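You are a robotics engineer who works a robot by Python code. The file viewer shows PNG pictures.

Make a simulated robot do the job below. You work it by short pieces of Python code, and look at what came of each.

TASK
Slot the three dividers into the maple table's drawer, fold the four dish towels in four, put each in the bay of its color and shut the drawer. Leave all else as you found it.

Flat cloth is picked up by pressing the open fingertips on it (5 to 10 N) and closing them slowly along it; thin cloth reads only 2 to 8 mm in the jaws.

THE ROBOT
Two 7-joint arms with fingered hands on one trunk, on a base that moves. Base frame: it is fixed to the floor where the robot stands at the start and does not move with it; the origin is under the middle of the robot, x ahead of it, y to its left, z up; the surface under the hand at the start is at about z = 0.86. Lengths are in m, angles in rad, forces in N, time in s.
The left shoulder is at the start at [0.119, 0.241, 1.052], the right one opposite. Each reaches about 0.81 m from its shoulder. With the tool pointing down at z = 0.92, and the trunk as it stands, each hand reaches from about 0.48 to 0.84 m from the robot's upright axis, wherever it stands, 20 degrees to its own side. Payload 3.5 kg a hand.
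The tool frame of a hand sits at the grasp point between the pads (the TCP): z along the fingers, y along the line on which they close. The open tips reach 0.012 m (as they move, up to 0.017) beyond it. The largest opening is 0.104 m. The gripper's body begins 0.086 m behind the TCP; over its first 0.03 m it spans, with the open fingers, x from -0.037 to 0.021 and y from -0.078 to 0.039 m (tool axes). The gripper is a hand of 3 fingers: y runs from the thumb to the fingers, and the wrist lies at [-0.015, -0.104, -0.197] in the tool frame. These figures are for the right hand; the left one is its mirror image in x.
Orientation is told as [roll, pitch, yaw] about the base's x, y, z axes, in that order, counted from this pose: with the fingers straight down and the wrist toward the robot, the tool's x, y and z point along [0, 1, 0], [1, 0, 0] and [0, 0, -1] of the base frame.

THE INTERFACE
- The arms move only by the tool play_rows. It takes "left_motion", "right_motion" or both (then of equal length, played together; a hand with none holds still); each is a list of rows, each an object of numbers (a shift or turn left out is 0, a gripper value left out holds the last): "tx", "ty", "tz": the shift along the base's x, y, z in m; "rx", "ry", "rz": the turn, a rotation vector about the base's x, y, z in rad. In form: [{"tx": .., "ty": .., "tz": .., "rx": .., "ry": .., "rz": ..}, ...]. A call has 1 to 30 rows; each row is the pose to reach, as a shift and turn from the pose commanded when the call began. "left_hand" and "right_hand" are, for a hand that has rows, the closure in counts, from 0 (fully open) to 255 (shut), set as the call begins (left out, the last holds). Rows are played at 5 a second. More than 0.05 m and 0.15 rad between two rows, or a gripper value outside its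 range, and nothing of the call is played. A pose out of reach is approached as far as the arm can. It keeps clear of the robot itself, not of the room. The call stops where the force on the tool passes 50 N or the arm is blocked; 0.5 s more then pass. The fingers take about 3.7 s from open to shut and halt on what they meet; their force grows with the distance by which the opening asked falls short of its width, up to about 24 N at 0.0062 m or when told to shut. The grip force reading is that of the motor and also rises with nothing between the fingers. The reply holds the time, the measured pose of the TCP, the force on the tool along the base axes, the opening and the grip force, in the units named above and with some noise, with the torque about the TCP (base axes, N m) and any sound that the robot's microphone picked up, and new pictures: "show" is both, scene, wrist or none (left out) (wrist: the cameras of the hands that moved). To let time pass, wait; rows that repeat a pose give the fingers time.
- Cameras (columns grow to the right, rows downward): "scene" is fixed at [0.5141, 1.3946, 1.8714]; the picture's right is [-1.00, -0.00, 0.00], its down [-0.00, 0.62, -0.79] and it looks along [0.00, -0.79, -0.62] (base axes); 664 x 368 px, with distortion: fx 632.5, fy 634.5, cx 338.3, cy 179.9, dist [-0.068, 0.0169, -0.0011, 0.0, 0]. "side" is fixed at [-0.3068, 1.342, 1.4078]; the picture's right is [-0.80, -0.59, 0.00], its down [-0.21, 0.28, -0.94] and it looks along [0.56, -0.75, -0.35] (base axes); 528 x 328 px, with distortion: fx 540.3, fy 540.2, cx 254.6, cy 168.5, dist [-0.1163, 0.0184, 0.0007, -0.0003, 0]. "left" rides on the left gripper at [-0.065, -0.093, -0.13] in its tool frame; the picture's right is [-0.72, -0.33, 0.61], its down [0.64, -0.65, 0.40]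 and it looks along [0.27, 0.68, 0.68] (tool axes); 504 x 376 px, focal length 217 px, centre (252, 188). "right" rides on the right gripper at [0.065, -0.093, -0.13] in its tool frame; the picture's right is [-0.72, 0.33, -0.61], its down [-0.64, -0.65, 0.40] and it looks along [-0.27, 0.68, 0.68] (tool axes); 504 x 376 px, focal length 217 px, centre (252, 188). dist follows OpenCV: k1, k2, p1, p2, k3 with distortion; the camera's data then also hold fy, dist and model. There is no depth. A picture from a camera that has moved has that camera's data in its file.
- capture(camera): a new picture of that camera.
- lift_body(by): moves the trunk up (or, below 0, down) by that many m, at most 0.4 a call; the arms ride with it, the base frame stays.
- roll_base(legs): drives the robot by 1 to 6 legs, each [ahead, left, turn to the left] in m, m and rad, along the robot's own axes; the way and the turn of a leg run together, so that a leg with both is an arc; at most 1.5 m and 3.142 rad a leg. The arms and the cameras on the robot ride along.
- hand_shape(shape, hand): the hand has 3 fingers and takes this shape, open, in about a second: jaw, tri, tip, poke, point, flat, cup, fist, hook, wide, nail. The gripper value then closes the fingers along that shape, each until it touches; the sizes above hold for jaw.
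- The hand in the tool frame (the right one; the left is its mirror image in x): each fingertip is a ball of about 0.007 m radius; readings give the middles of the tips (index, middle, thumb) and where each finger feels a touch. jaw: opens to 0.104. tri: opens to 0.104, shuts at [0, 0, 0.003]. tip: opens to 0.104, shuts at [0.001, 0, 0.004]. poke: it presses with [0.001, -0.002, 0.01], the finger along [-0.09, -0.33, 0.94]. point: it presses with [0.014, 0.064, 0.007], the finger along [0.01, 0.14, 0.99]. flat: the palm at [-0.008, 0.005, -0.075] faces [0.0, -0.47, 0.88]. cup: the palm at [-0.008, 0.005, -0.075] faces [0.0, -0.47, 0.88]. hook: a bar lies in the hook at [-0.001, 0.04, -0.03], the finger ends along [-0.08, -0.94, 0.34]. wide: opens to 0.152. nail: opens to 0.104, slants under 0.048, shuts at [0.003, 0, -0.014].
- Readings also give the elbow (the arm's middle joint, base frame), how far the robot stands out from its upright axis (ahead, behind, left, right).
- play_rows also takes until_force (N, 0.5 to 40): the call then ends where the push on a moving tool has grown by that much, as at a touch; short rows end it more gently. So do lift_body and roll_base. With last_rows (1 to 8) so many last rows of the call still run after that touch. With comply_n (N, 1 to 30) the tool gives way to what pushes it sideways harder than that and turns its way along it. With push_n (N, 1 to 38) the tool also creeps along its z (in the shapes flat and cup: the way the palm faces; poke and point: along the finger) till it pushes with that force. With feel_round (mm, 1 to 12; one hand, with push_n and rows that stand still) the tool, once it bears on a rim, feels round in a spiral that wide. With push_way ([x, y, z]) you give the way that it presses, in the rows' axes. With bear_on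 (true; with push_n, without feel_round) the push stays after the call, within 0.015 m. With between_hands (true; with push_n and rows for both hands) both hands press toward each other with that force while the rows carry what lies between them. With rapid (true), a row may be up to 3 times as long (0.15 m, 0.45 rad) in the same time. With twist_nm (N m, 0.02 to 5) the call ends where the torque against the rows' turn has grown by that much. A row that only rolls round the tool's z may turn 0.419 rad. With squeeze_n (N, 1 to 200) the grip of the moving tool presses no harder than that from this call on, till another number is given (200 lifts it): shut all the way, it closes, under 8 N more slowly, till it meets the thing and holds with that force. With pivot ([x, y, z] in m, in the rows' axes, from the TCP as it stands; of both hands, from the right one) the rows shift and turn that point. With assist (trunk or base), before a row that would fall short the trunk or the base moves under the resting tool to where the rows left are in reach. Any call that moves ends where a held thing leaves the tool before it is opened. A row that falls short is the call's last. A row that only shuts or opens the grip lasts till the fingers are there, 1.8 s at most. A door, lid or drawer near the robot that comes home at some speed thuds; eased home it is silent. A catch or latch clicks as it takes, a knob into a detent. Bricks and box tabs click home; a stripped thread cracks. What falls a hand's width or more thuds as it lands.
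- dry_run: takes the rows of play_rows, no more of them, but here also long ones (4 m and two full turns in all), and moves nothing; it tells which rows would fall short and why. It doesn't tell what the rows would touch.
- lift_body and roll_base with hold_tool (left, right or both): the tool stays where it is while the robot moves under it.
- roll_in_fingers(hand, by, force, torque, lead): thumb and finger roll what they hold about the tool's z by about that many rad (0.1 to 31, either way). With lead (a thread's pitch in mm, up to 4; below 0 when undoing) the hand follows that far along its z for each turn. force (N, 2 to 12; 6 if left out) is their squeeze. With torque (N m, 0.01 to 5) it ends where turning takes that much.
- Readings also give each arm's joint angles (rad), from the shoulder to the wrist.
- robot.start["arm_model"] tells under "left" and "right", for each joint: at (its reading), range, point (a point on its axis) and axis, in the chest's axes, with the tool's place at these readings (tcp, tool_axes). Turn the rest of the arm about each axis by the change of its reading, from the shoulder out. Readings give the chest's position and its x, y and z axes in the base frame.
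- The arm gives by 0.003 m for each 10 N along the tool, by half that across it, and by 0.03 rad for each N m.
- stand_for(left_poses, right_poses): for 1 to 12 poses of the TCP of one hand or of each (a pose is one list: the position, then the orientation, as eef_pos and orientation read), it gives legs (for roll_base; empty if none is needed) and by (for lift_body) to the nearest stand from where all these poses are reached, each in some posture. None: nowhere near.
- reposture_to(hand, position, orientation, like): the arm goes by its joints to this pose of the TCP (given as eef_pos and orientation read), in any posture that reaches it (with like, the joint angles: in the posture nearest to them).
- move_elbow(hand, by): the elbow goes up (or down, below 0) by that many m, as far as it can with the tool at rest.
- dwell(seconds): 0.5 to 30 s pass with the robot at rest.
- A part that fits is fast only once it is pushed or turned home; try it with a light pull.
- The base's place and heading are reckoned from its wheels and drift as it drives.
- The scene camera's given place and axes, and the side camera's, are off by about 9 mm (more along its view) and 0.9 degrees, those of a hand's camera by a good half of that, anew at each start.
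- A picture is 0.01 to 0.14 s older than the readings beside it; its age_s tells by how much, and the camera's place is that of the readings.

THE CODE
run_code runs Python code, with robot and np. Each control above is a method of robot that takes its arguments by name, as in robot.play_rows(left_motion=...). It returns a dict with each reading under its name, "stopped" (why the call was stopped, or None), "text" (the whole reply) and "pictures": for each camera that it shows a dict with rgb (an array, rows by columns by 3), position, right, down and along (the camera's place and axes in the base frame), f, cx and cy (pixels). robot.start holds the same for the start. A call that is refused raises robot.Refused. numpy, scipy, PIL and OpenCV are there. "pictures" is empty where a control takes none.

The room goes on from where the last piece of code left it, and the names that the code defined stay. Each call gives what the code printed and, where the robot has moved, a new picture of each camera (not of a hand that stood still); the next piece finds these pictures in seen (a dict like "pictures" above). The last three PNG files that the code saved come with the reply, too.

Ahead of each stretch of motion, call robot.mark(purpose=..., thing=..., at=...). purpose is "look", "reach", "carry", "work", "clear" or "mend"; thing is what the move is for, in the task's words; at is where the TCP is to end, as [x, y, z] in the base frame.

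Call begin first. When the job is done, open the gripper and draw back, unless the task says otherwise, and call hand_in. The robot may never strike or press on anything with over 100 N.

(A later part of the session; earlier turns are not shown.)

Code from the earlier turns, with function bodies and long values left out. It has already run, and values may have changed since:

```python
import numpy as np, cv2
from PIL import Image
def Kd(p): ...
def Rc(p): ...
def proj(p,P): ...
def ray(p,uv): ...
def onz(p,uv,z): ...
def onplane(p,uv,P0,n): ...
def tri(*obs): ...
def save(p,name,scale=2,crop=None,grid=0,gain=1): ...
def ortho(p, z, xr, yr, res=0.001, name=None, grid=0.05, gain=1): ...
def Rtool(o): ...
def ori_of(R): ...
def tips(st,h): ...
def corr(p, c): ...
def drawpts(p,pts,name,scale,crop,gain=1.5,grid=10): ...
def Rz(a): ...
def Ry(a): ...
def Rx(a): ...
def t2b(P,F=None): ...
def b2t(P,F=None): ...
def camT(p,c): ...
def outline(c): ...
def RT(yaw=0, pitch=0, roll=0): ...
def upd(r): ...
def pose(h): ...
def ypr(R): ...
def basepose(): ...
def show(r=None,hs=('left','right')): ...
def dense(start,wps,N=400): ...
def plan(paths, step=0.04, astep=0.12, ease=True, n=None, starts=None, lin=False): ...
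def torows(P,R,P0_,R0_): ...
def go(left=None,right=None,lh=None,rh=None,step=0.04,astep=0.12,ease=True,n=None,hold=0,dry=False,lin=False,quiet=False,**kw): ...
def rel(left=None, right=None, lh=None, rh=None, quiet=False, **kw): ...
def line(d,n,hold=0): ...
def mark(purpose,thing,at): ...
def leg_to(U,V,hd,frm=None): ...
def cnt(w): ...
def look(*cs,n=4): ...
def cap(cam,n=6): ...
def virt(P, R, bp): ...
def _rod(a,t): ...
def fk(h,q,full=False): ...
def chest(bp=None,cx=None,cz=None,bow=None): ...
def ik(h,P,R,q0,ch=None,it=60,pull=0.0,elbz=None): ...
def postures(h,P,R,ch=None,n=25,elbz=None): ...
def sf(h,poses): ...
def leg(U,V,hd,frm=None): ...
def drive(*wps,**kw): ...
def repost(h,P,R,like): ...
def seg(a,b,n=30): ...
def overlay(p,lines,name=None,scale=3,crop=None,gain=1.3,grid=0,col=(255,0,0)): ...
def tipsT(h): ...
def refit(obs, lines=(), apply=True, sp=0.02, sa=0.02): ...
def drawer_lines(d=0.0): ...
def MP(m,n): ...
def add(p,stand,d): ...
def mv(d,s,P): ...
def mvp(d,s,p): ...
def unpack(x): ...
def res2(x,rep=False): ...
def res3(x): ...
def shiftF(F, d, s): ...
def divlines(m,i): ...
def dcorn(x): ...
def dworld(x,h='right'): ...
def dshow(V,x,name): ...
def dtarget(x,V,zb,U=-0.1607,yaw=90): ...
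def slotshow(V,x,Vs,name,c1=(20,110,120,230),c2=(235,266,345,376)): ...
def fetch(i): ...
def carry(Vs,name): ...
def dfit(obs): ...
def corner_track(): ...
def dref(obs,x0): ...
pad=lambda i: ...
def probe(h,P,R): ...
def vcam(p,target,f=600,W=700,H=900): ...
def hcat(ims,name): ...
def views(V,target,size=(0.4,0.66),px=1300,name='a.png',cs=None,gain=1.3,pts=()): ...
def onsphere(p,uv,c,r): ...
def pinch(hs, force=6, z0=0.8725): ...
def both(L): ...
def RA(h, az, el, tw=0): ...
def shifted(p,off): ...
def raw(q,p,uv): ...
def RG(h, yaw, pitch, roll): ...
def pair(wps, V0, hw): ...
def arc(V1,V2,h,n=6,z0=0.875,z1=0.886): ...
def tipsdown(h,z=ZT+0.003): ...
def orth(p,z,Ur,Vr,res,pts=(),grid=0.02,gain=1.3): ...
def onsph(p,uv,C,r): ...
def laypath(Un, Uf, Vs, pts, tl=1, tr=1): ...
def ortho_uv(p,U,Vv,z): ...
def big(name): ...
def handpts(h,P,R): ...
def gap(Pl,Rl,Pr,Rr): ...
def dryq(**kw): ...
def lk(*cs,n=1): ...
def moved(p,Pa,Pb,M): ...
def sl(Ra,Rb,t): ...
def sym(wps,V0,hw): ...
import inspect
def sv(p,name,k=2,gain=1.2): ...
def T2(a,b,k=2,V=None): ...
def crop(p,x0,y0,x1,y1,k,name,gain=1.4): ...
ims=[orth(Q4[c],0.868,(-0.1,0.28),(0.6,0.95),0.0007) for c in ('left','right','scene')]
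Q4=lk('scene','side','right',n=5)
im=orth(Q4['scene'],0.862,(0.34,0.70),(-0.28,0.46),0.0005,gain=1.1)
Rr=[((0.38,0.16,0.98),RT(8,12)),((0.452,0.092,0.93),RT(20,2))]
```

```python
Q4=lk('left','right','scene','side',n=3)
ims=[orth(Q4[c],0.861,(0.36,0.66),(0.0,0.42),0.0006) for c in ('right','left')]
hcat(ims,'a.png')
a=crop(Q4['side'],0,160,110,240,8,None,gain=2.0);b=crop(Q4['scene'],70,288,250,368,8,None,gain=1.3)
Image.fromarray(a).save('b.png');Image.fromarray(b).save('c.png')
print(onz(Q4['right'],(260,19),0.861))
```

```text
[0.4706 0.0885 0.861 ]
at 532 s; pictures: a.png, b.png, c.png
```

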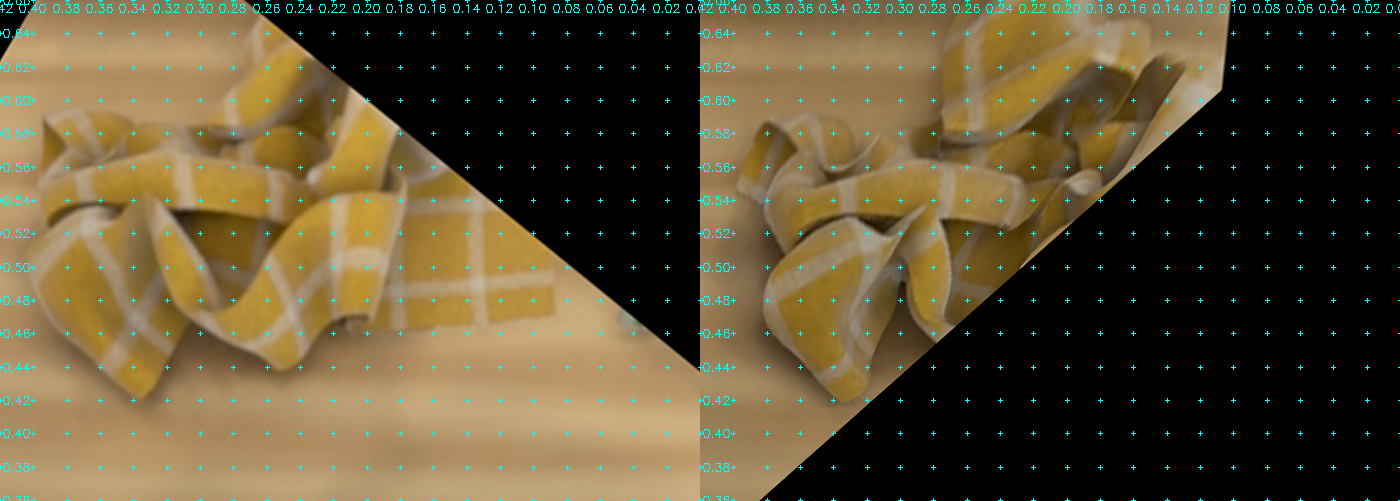

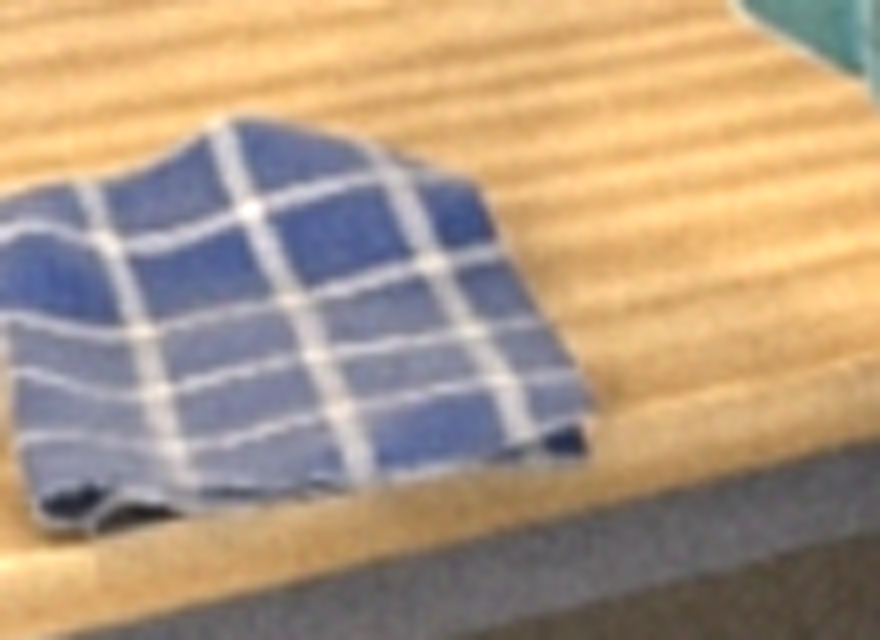

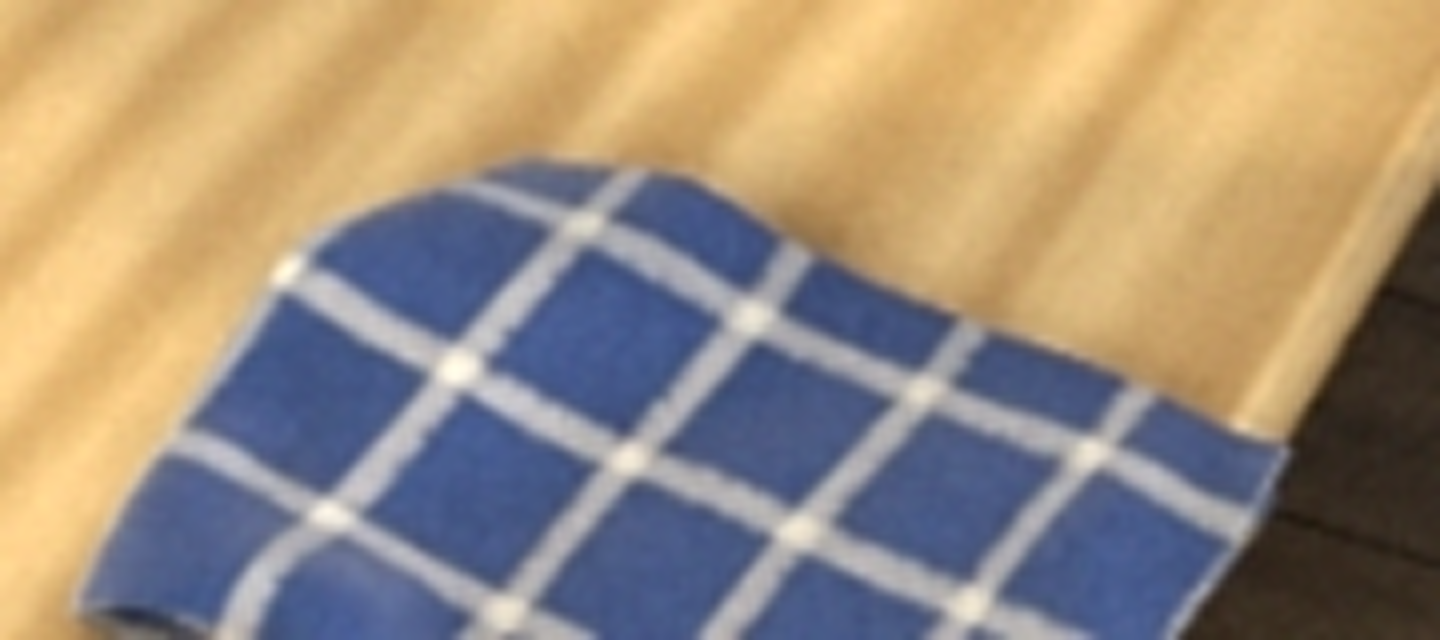

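```python
c=np.array([0.4706,0.0885])
for yaw in (10,20,30,40):
    d=np.array([np.cos(np.radians(yaw)),np.sin(np.radians(yaw))])
    p=c+0.016*d+np.array([0,0.008*np.cos(np.radians(yaw*2))])
    for roll in (0,5,-5):
        print(yaw,roll,np.round(p,3),dryq(right=[((0.40,0.16,0.97),RT(yaw-10,10)),((p[0],p[1],0.90),RT(yaw,0,roll)),((p[0],p[1],0.868),RT(yaw,0,roll))])[:150])
```

```text
10 0 [0.486 0.099] every row is in reach
10 5 [0.486 0.099] right hand would fall short: row 17 (row 17: the arm is stretched; short by 0.004 m and 0.0 rad; another posture of the arm reaches the last pose; wit
10 -5 [0.486 0.099] every row is in reach
20 0 [0.486 0.1  ] right hand would fall short: row 18, 19 (row 18: the arm is stretched; short by 0.011 m and 0.017 rad; the last pose is in reach with the trunk moved 
20 5 [0.486 0.1  ] right hand would fall short: row 18, 19 (row 18: the arm is stretched; short by 0.028 m and 0.052 rad; the last pose is in reach with the trunk moved 
20 -5 [0.486 0.1  ] every row is in reach
30 0 [0.484 0.1  ] right hand would fall short: row 18, 19, 20 (row 18: the arm is stretched; short by 0.003 m and 0.0 rad; the last pose is in reach with the trunk move
30 5 [0.484 0.1  ] right hand would fall short: row 18, 19, 20 (row 18: the arm is stretched; short by 0.012 m and 0.017 rad; the last pose is in reach with the trunk mo
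30 -5 [0.484 0.1  ] right hand would fall short: row 19, 20 (row 19: the arm is stretched; short by 0.016 m and 0.017 rad; the last pose is in reach with the trunk moved 
40 0 [0.483 0.1  ] right hand would fall short: row 19, 20, 21 (row 19: the arm is stretched; short by 0.018 m and 0.035 rad; the last pose is in reach with the trunk mo
40 5 [0.483 0.1  ] right hand would fall short: row 19, 20, 21 (row 19: the arm is stretched; short by 0.025 m and 0.052 rad; no clear posture reaches the last pose from
40 -5 [0.483 0.1  ] right hand would fall short: row 19, 20, 21 (row 19: the arm is stretched; short by 0.007 m and 0.017 rad; the last pose is in reach with the trunk mo
at 532 s; pictures: scene, side
```

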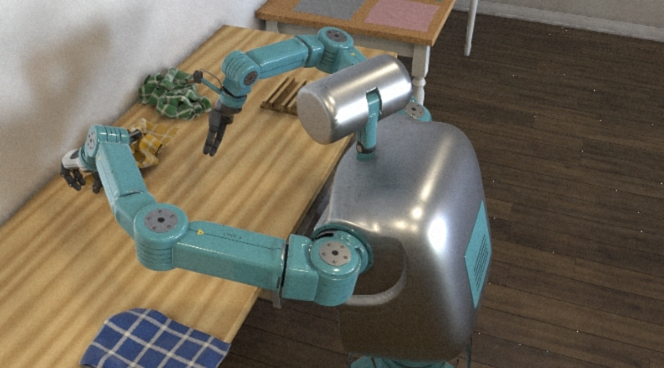

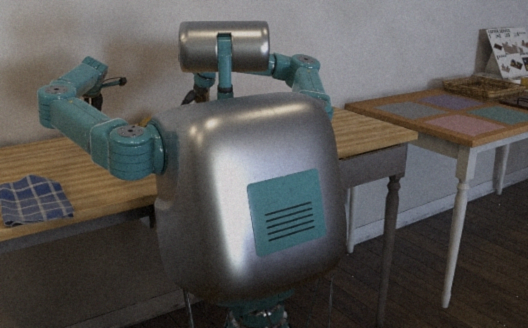

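```python
mark('reach','yellow dish towel',(0.486,0.102,0.895))
r=drive((-0.277,0.36,0))
Rr=[((0.41,0.165,0.975),RT(5,8,5)),((0.485,0.102,0.898),RT(28,0))]
d=dryq(right=Rr+[((0.485,0.102,0.868),RT(28,0))]);print(d)
if 'every' in d:
    r=go(right=Rr,rh=cnt(0.036),hold=1)
    Q4=lk('left','right',n=3)
    tp=tipsT('right');print(tp)
    ims=[orth(Q4[c],0.861,(0.40,0.60),(0.0,0.22),0.0004,pts=tp) for c in ('right',)]
    hcat(ims,'a.png')
```

```text
t=532.9 stopped=None base [-0.279  0.363 -0.01 ] chest z 1.0552
  left [0.4852 0.4852 0.9605] [ 0.3  7.8 -5.1] F [-0.5  0.7  0.5] w 0.0262 gf 0.2 elb [0.13 0.68 1.1 ] q [2.03, 0.35, -1.58, 1.07, 1.2, -1.07, 0.85]
  right [0.2908 0.2749 0.9697] [-61.  -37.7  26.2] F [-0.2  0.3 -2.5] w 0.0254 gf 0.0 elb [ 0.09 -0.04  1.12] q [2.11, 0.65, -1.51, 1.83, 1.57, -1.48, 2.55]
every row is in reach
t=537.0 stopped=None base [-0.279  0.363 -0.01 ] chest z 1.0544
  right [0.4853 0.1019 0.8982] [27.9 -0.1 -0.1] F [-0.4 -1.  -0.1] w 0.0361 gf 0.1 elb [0.12 0.01 1.06] q [1.9, 0.48, -1.46, 0.69, 1.68, -1.07, -0.31]
  | right joints allow a turn about the tool's z of: [1.396, -0.175]
[[0.5049 0.1187 0.8941]
 [0.5126 0.1032 0.8947]
 [0.4622 0.0895 0.8958]]
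at 537 s; pictures: scene, right, left, side, a.png
```

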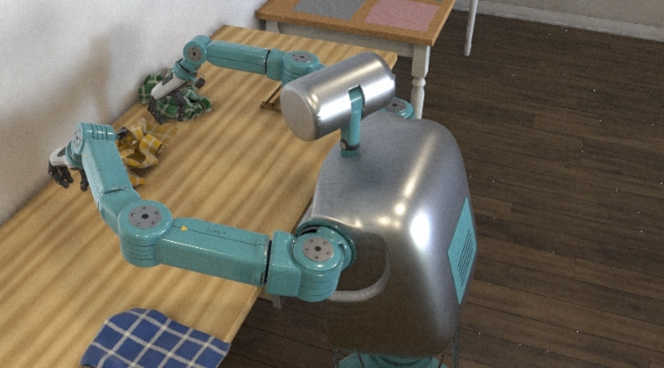

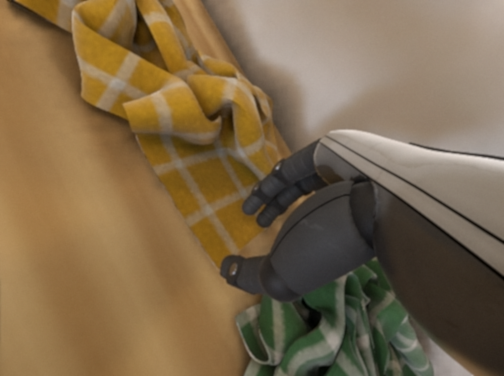

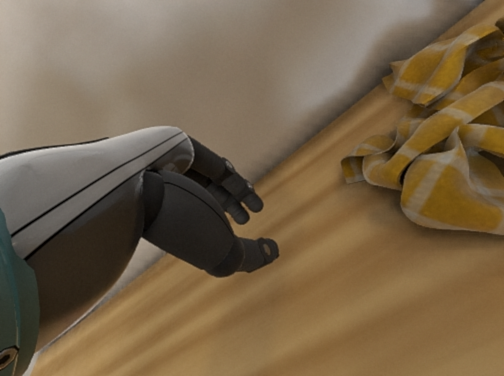

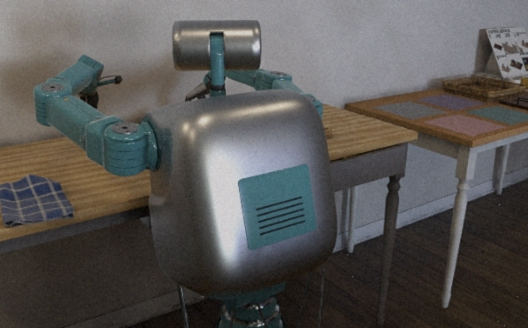

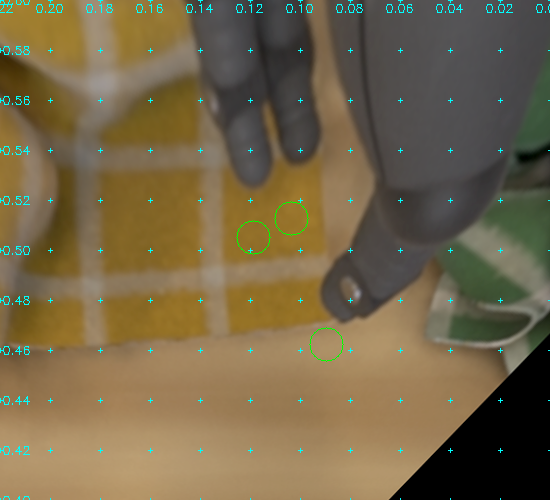

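```python
mark('reach','yellow dish towel',(0.486,0.105,0.87))
r=go(right=[((0.486,0.105,0.878),RT(28,0))],step=0.012,quiet=True)
r=pinch(['right'])
Q4=lk('right',n=2);sv(Q4['right'],'a.png')
```

```text
t=543.2 stopped=None base [-0.279  0.363 -0.01 ] chest z 1.0544
  right [0.4849 0.1061 0.8731] [27.9  0.2  0.3] F [-0.5 -1.6  5.6] w 0.0 gf 23.9 elb [0.12 0.01 1.05] q [1.85, 0.48, -1.45, 0.72, 1.66, -1.02, -0.3]
  | right joints allow a turn about the tool's z of: [1.396, -0.175]
right z at touch 0.8725 [[0.0066, 0.0035, 0.0032], [-0.012, 0.0014, 0.0029], [0.0005, -0.0089, 0.0029]]
at 543 s; pictures: scene, right, side, a.png
```

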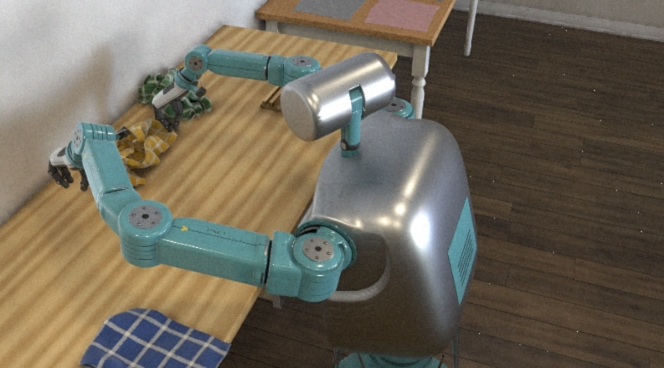

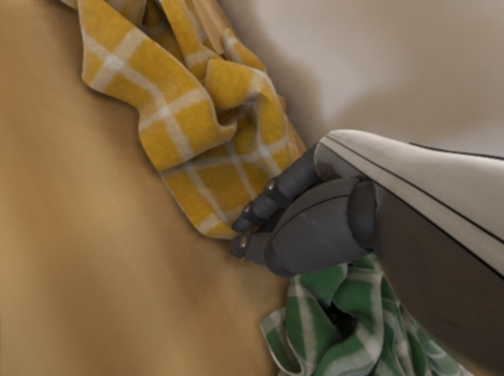

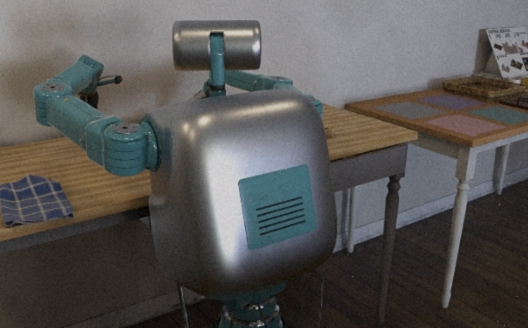

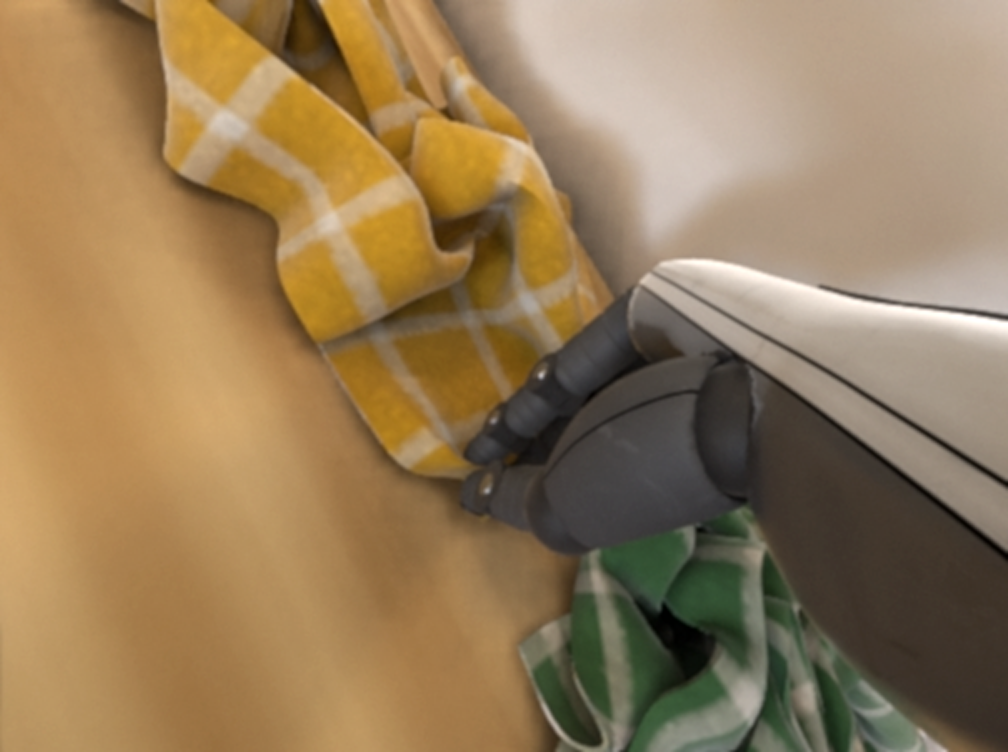

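```python
Rr=[((0.478,0.115,0.93),RT(28,2)),((0.43,0.17,1.08),RT(26,10)),((0.33,0.24,1.28),RT(24,18)),((0.255,0.27,1.44),RT(22,22))]
L=[((0.46,0.50,0.98),RT(-3,8,-10)),((0.40,0.53,1.03),sl(RT(0,8,-5),RA('left',-10,12),0.4)),((0.32,0.54,1.09),sl(RT(0,8,-5),RA('left',-10,12),0.75)),((0.27,0.52,1.13),RA('left',-10,12))]
d=dryq(left=L,right=Rr);print(d)
if 'every' in d:
    mark('carry','yellow dish towel',(0.255,0.27,1.44))
    r=go(left=L,right=Rr,lh=cnt(0.042),step=0.035,hold=1)
    r=drive((-0.37,0.37,0))
    r=robot.dwell(seconds=1.0)
    Q4=lk('left','right','scene','side',n=3)
    sv(Q4['left'],'a.png');crop(Q4['scene'],120,0,400,260,4,'b.png',gain=1.1)
```

```text
right hand would fall short: row 17 (row 17: joint 1 at its end (1 is at the shoulder); short by 0.019 m and 0.0 rad; the last pose is in reach with the trunk moved by 0.1 m; with assist the robot looks for a place from which the
at 543 s; pictures: scene, side
```

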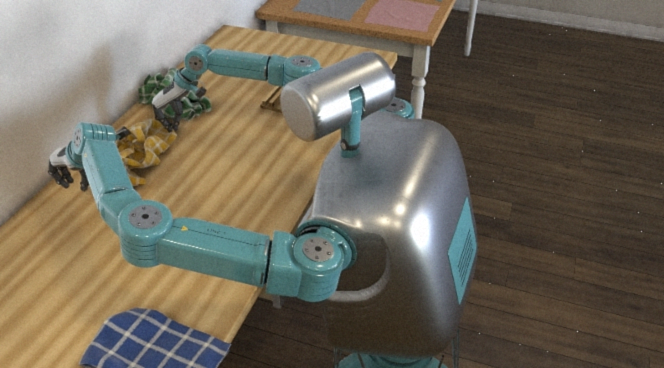

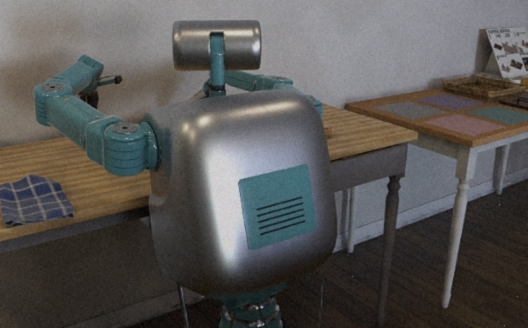

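```python
for top in [((0.255,0.27,1.44),RT(22,35,15)),((0.255,0.27,1.44),RT(22,30,25)),((0.255,0.27,1.44),RT(22,40,0)),((0.23,0.25,1.44),RT(22,30,20)),((0.255,0.27,1.43),RG('right',22,25,30))]:
    Rr=[((0.478,0.115,0.93),RT(28,2)),((0.43,0.17,1.08),sl(RT(28,2),top[1],0.3)),((0.33,0.24,1.28),sl(RT(28,2),top[1],0.7)),top]
    print(np.round(top[1][:,2],2),dryq(left=L,right=Rr)[:140])
```

```text
[ 0.42  0.45 -0.79] every row is in reach
[ 0.26  0.56 -0.78] every row is in reach
[ 0.6   0.24 -0.77] every row is in reach
[ 0.31  0.49 -0.81] every row is in reach
[ 0.15  0.6  -0.78] every row is in reach
at 543 s; pictures: scene, side
```

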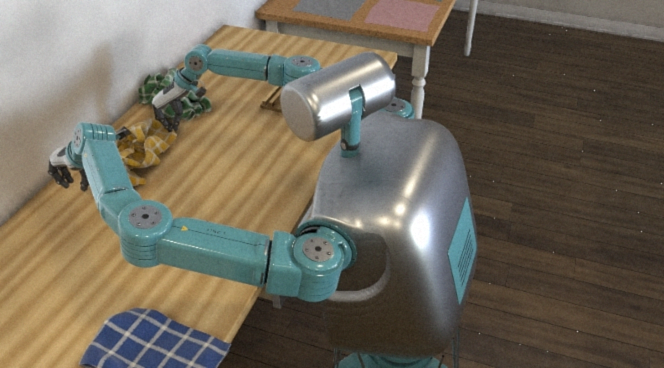

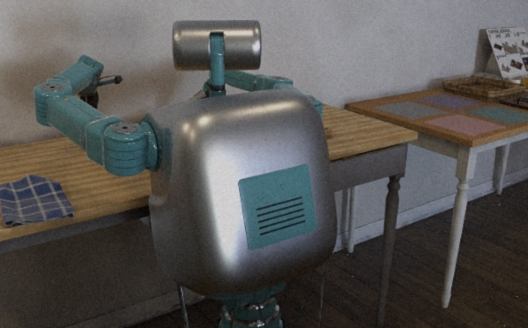

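```python
top=((0.255,0.27,1.44),RT(22,30,25))
Rr=[((0.478,0.115,0.93),RT(28,2)),((0.43,0.17,1.08),sl(RT(28,2),top[1],0.3)),((0.33,0.24,1.28),sl(RT(28,2),top[1],0.7)),top]
mark('carry','yellow dish towel',top[0])
r=go(left=L,right=Rr,lh=cnt(0.042),step=0.035,quiet=True)
r=drive((-0.37,0.37,0))
Q4=lk('left','right','scene','side',n=3)
sv(Q4['left'],'a.png');crop(Q4['scene'],120,0,400,260,4,'b.png',gain=1.1)
```

```text
t=550.2 stopped=None base [-0.372  0.367  0.333] chest z 1.0552
  left [0.1774 0.5278 1.13  ] [-10.2  -0.1 -77.9] F [-1.1  1.3  0.3] w 0.0407 gf 0.0 elb [-0.11  0.88  1.04] q [1.7, 1.15, -1.02, 1.84, 2.28, -0.71, 0.84]
  right [0.1639 0.2777 1.4354] [22.3 30.  24.6] F [ 0.5 -0.  -2.8] w 0.0 gf 23.9 elb [-0.07  0.05  1.28] q [2.74, 0.34, -1.14, 0.74, 1.82, -1.4, 0.4]
at 556 s; pictures: scene, right, left, side, a.png, b.png
```

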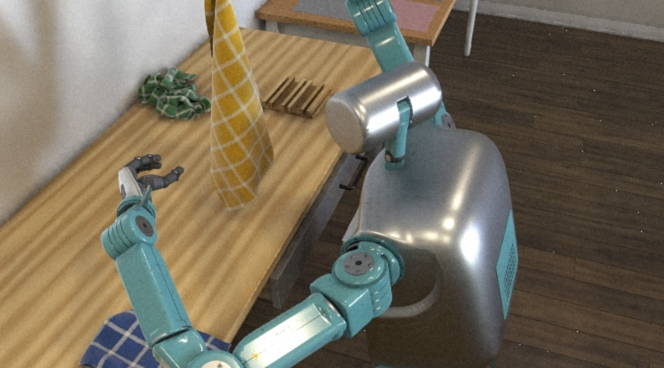

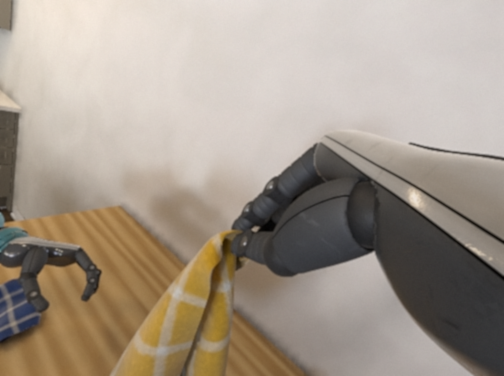

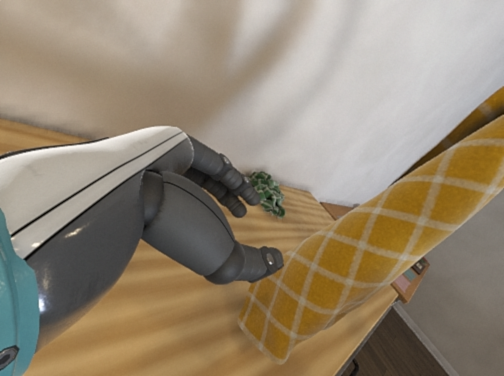

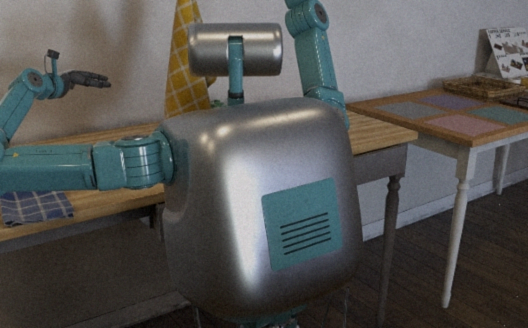

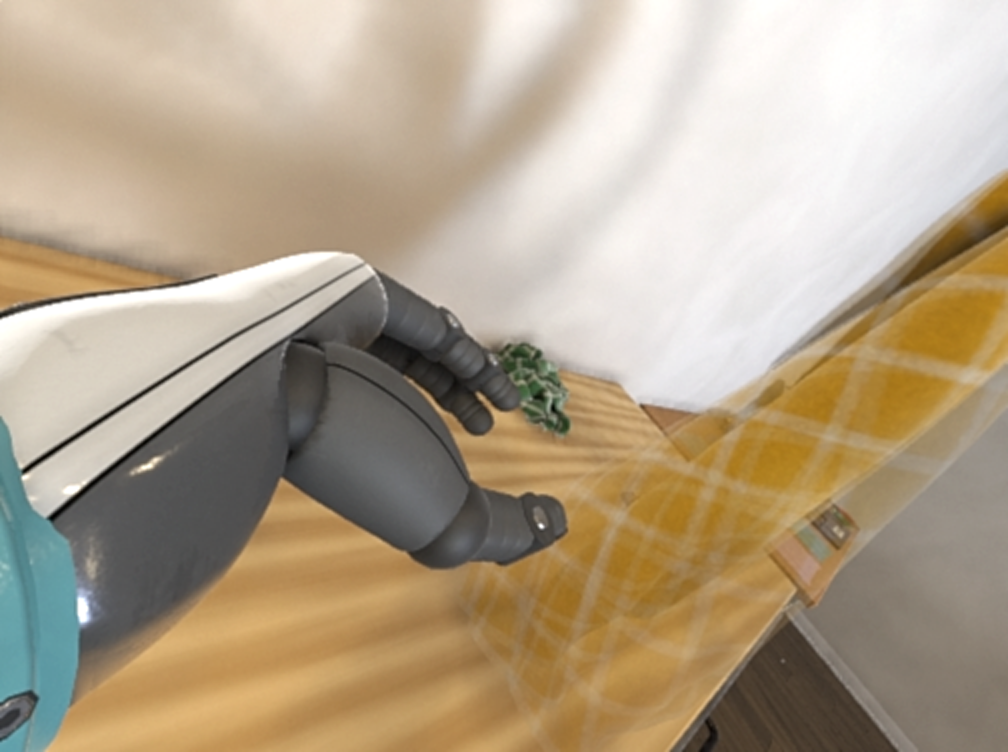

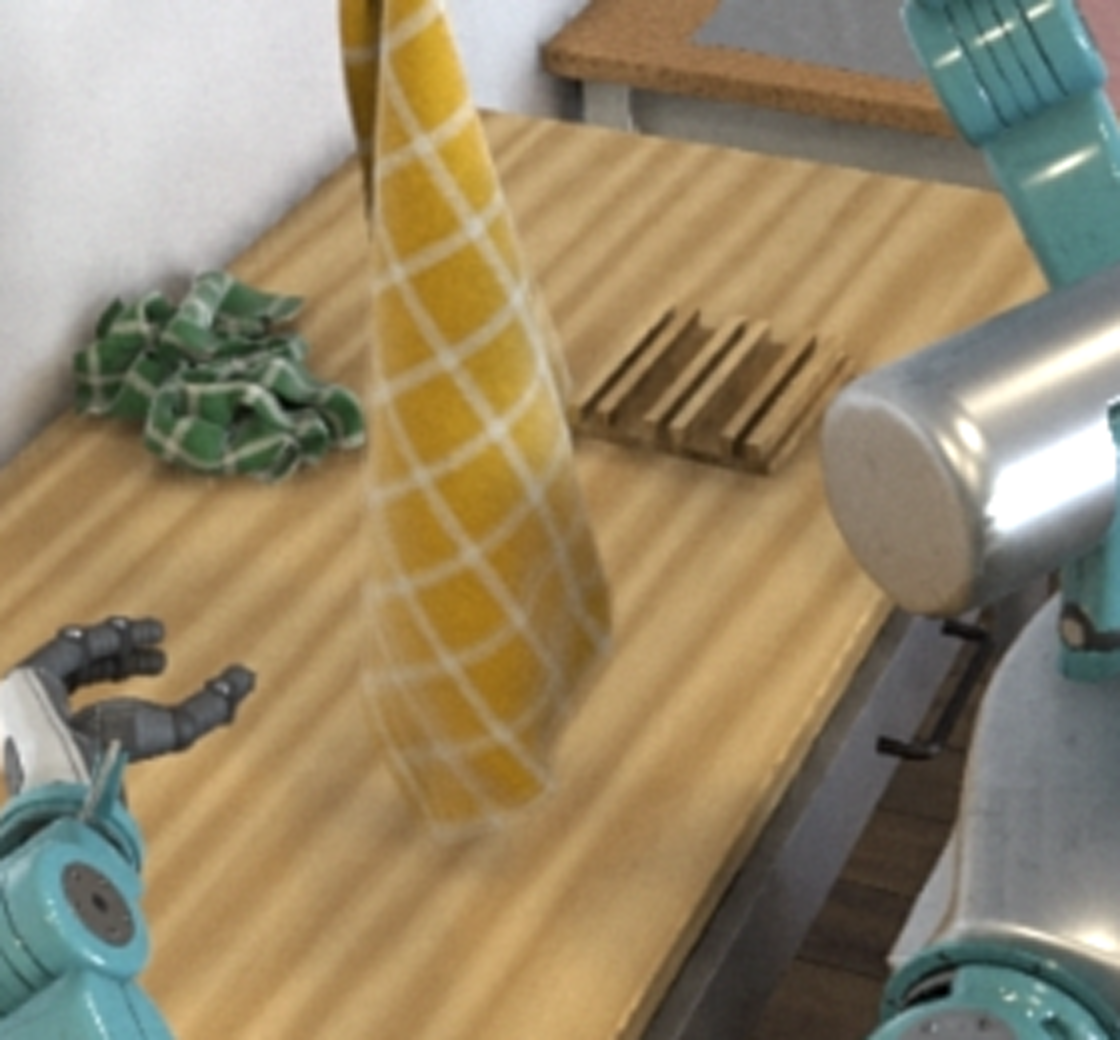

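```python
r=robot.dwell(seconds=1.5)
Q4=lk('left','right','scene','side',n=1)
sv(Q4['left'],'a.png',k=3);
a=crop(Q4['scene'],170,0,310,240,4,None,gain=1.1);b=crop(Q4['side'],130,0,260,130,7,None,gain=1.8)
hcat([a,cv2.resize(b,(960,960))],'b.png');sv(Q4['right'],'c.png')
```

```text
at 559 s; pictures: scene, side, a.png, b.png, c.png
```

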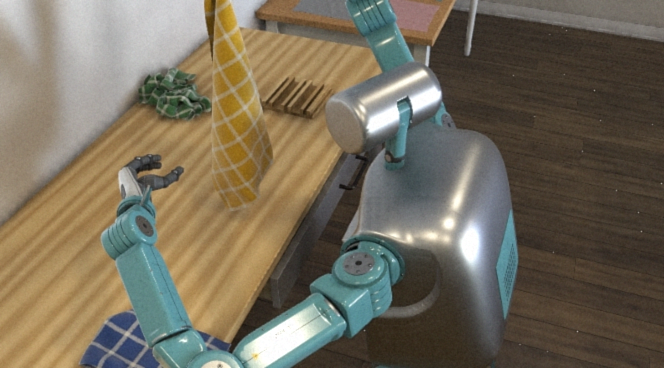

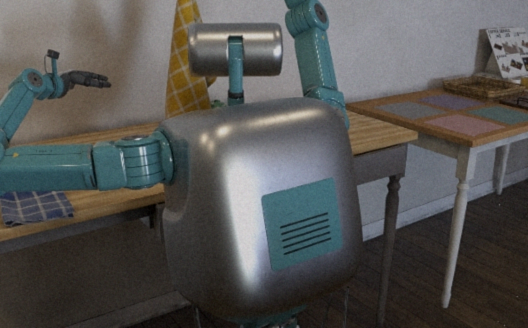

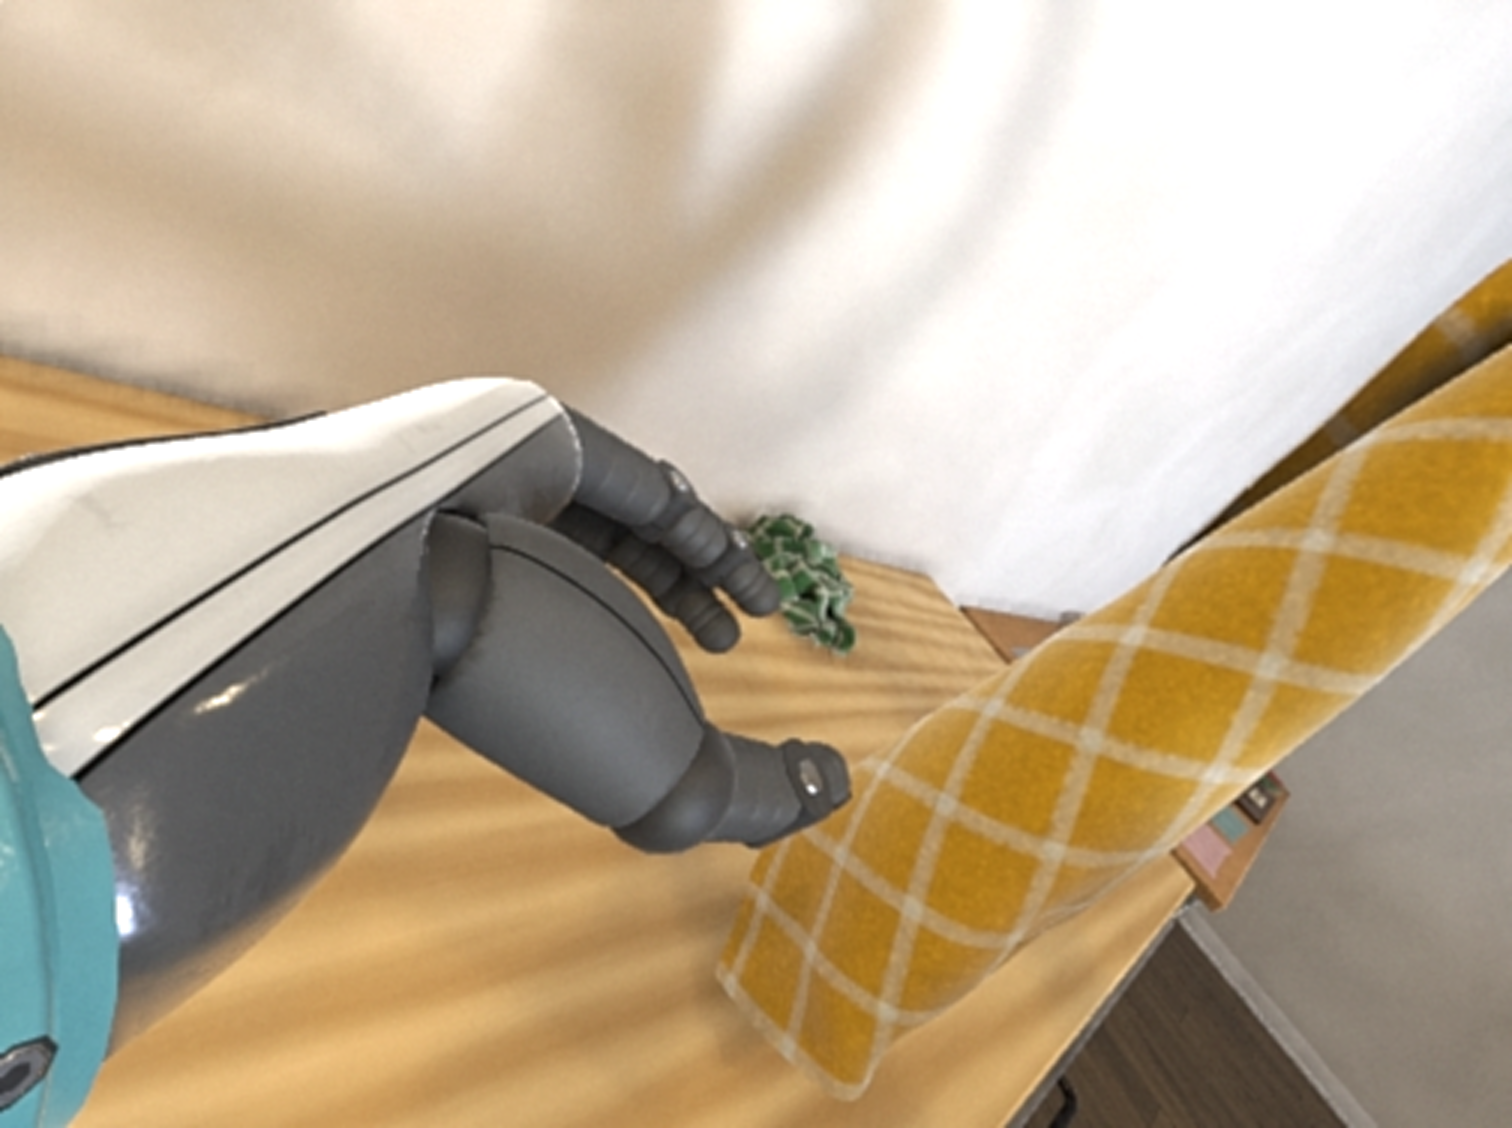

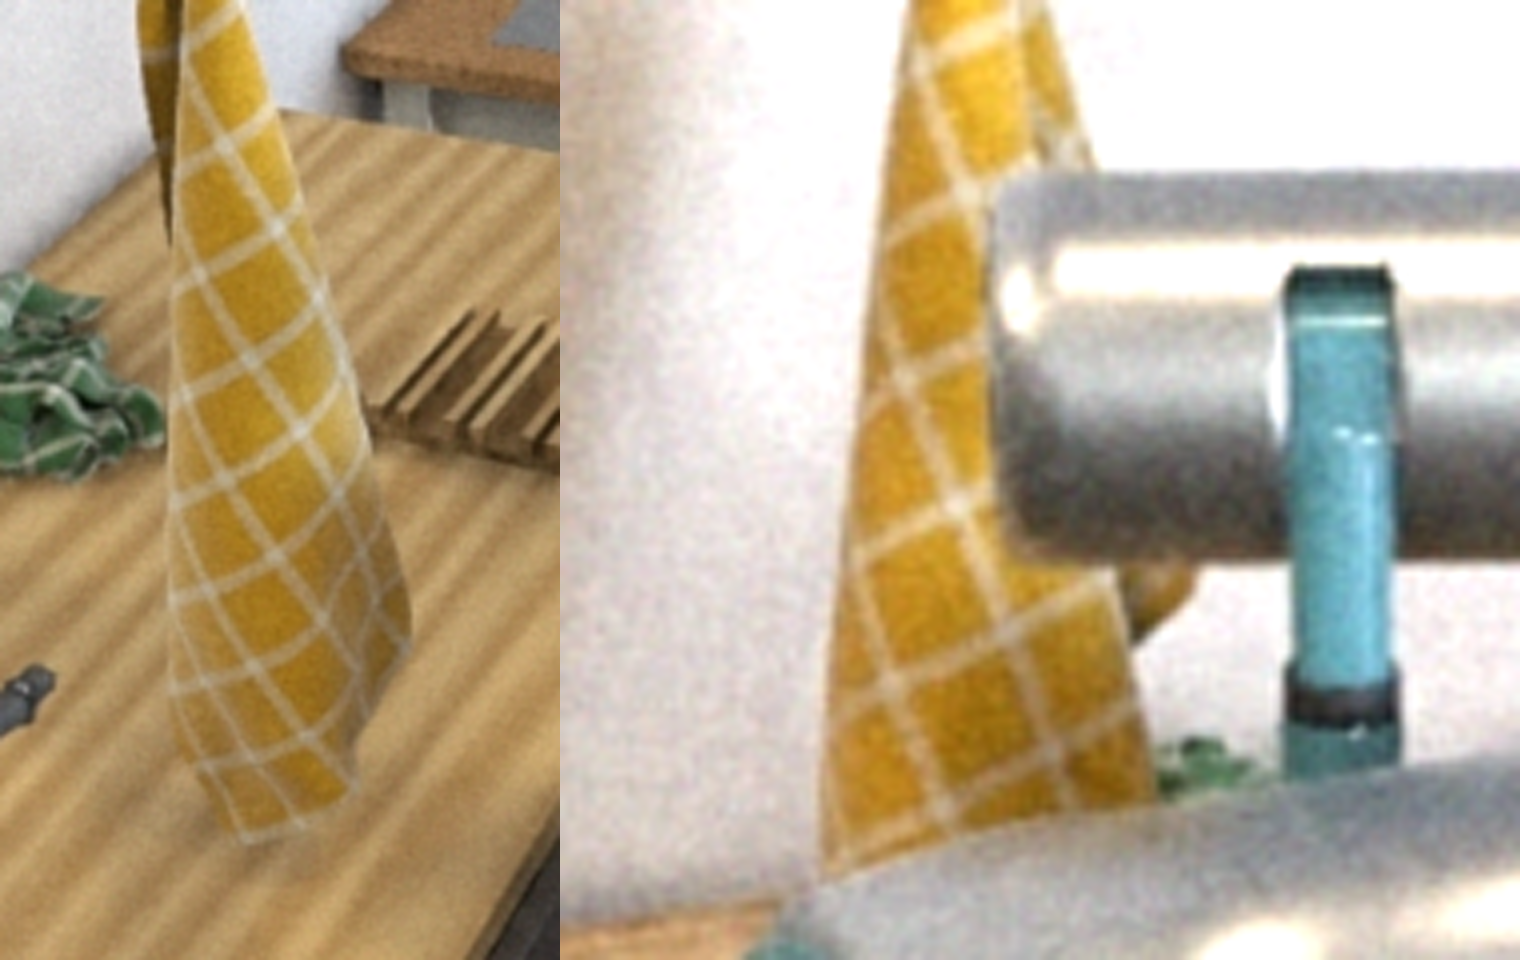

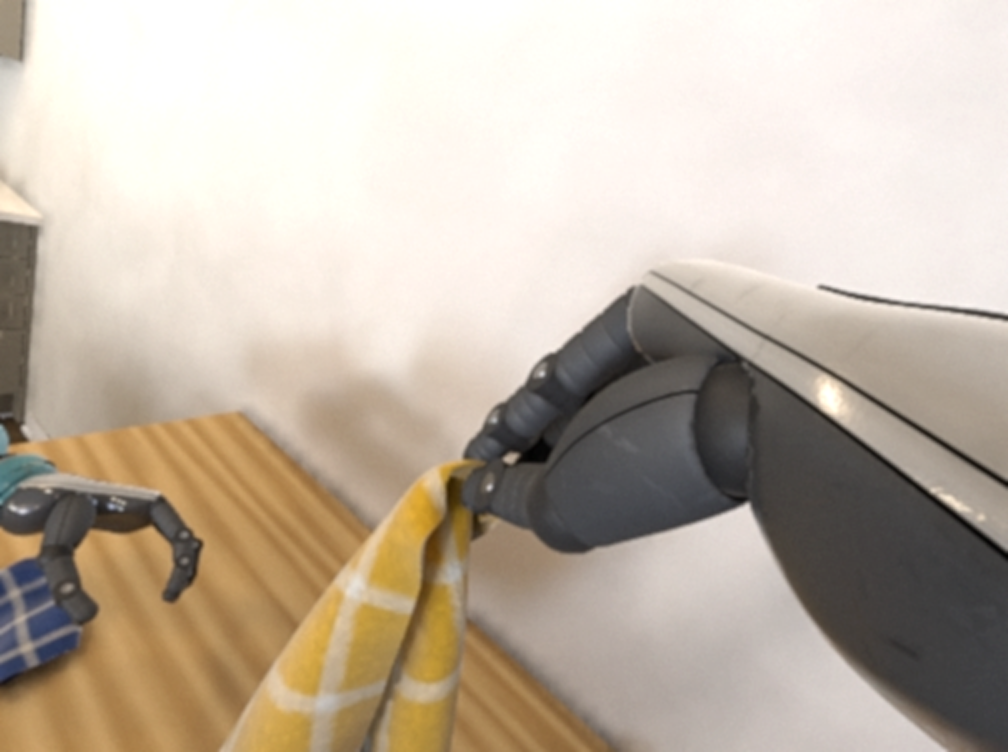

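```python
Pr,Rr0=pose('right')
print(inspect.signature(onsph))
try:
    print('short',onsph(Q4['side'],(215.5,77),Pr,0.315))
    print('long',onsph(Q4['scene'],(170+412/4,640/4),Pr,0.47))
except Exception as e: print(e)
print('bottom',tri((Q4['scene'],(170+245/4,845/4)),(Q4['left'],(720/3,972/3))))
print('bottom2',tri((Q4['scene'],(170+358/4,790/4)),(Q4['left'],(860/3,1095/3))))
for dy in (-60,-90,-110,-130):
    for tgt in [RT(22+dy,30,25),RT(22+dy,0,0),RT(22+dy,15,20),RT(22+dy,-10,30),RT(22+dy,10,35)]:
        print(dy,np.round(tgt[:,2],2),np.round(tgt[:,1],2),dryq(right=[(Pr+np.array([0,0,-0.005]),sl(Rr0,tgt,0.5)),(Pr+np.array([0,0,-0.01]),tgt)])[:120])
```

```text
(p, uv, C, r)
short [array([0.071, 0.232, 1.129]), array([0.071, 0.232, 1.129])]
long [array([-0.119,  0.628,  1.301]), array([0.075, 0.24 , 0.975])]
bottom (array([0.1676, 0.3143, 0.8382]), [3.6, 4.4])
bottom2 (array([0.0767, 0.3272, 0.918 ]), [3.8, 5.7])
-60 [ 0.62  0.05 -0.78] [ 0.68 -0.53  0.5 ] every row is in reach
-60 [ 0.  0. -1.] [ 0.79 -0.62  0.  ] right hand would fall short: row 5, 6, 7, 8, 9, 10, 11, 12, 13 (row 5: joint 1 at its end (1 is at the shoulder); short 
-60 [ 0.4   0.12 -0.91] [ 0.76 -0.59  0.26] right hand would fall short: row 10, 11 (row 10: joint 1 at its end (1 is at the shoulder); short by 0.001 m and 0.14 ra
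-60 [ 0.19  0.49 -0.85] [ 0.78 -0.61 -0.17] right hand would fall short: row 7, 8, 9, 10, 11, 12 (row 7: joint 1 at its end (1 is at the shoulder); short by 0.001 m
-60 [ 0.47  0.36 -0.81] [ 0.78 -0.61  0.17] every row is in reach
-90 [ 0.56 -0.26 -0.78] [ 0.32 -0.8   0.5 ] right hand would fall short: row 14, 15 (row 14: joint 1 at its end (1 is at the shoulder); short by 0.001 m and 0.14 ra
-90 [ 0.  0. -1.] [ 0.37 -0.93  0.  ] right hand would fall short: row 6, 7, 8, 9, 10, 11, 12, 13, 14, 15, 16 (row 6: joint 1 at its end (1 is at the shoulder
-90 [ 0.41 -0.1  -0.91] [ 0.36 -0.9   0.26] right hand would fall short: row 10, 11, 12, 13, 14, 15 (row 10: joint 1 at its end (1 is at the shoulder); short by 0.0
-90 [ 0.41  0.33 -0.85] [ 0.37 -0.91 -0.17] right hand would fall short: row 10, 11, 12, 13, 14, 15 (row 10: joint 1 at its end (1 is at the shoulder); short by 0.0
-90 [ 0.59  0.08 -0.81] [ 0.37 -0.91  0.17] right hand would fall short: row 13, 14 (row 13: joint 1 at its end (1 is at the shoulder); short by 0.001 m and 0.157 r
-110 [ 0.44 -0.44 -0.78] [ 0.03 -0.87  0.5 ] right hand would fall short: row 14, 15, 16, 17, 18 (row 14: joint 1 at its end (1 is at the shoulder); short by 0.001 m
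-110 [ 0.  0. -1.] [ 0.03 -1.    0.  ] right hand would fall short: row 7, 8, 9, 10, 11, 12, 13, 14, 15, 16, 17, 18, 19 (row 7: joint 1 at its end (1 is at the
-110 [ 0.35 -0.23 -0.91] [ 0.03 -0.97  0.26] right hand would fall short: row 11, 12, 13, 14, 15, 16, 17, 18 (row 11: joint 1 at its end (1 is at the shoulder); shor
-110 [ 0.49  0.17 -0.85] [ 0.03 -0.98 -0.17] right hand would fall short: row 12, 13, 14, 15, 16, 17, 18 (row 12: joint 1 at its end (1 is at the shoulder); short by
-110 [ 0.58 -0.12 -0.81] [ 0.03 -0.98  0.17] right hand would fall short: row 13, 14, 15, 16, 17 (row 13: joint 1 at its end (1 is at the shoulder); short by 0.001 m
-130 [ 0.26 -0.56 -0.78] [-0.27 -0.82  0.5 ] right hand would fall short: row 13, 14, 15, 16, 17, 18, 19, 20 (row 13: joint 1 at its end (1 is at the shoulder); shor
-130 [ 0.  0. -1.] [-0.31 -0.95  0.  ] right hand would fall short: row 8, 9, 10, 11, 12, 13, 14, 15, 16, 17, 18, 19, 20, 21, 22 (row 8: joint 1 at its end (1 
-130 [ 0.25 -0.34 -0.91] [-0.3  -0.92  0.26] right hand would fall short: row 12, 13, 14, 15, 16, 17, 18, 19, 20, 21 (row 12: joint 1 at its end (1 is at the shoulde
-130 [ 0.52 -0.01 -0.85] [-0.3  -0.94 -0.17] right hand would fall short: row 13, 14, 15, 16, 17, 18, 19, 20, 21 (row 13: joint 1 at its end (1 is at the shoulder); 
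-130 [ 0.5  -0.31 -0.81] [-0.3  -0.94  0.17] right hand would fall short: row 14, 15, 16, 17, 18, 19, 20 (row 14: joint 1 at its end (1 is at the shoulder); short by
at 559 s; pictures: scene, side
```

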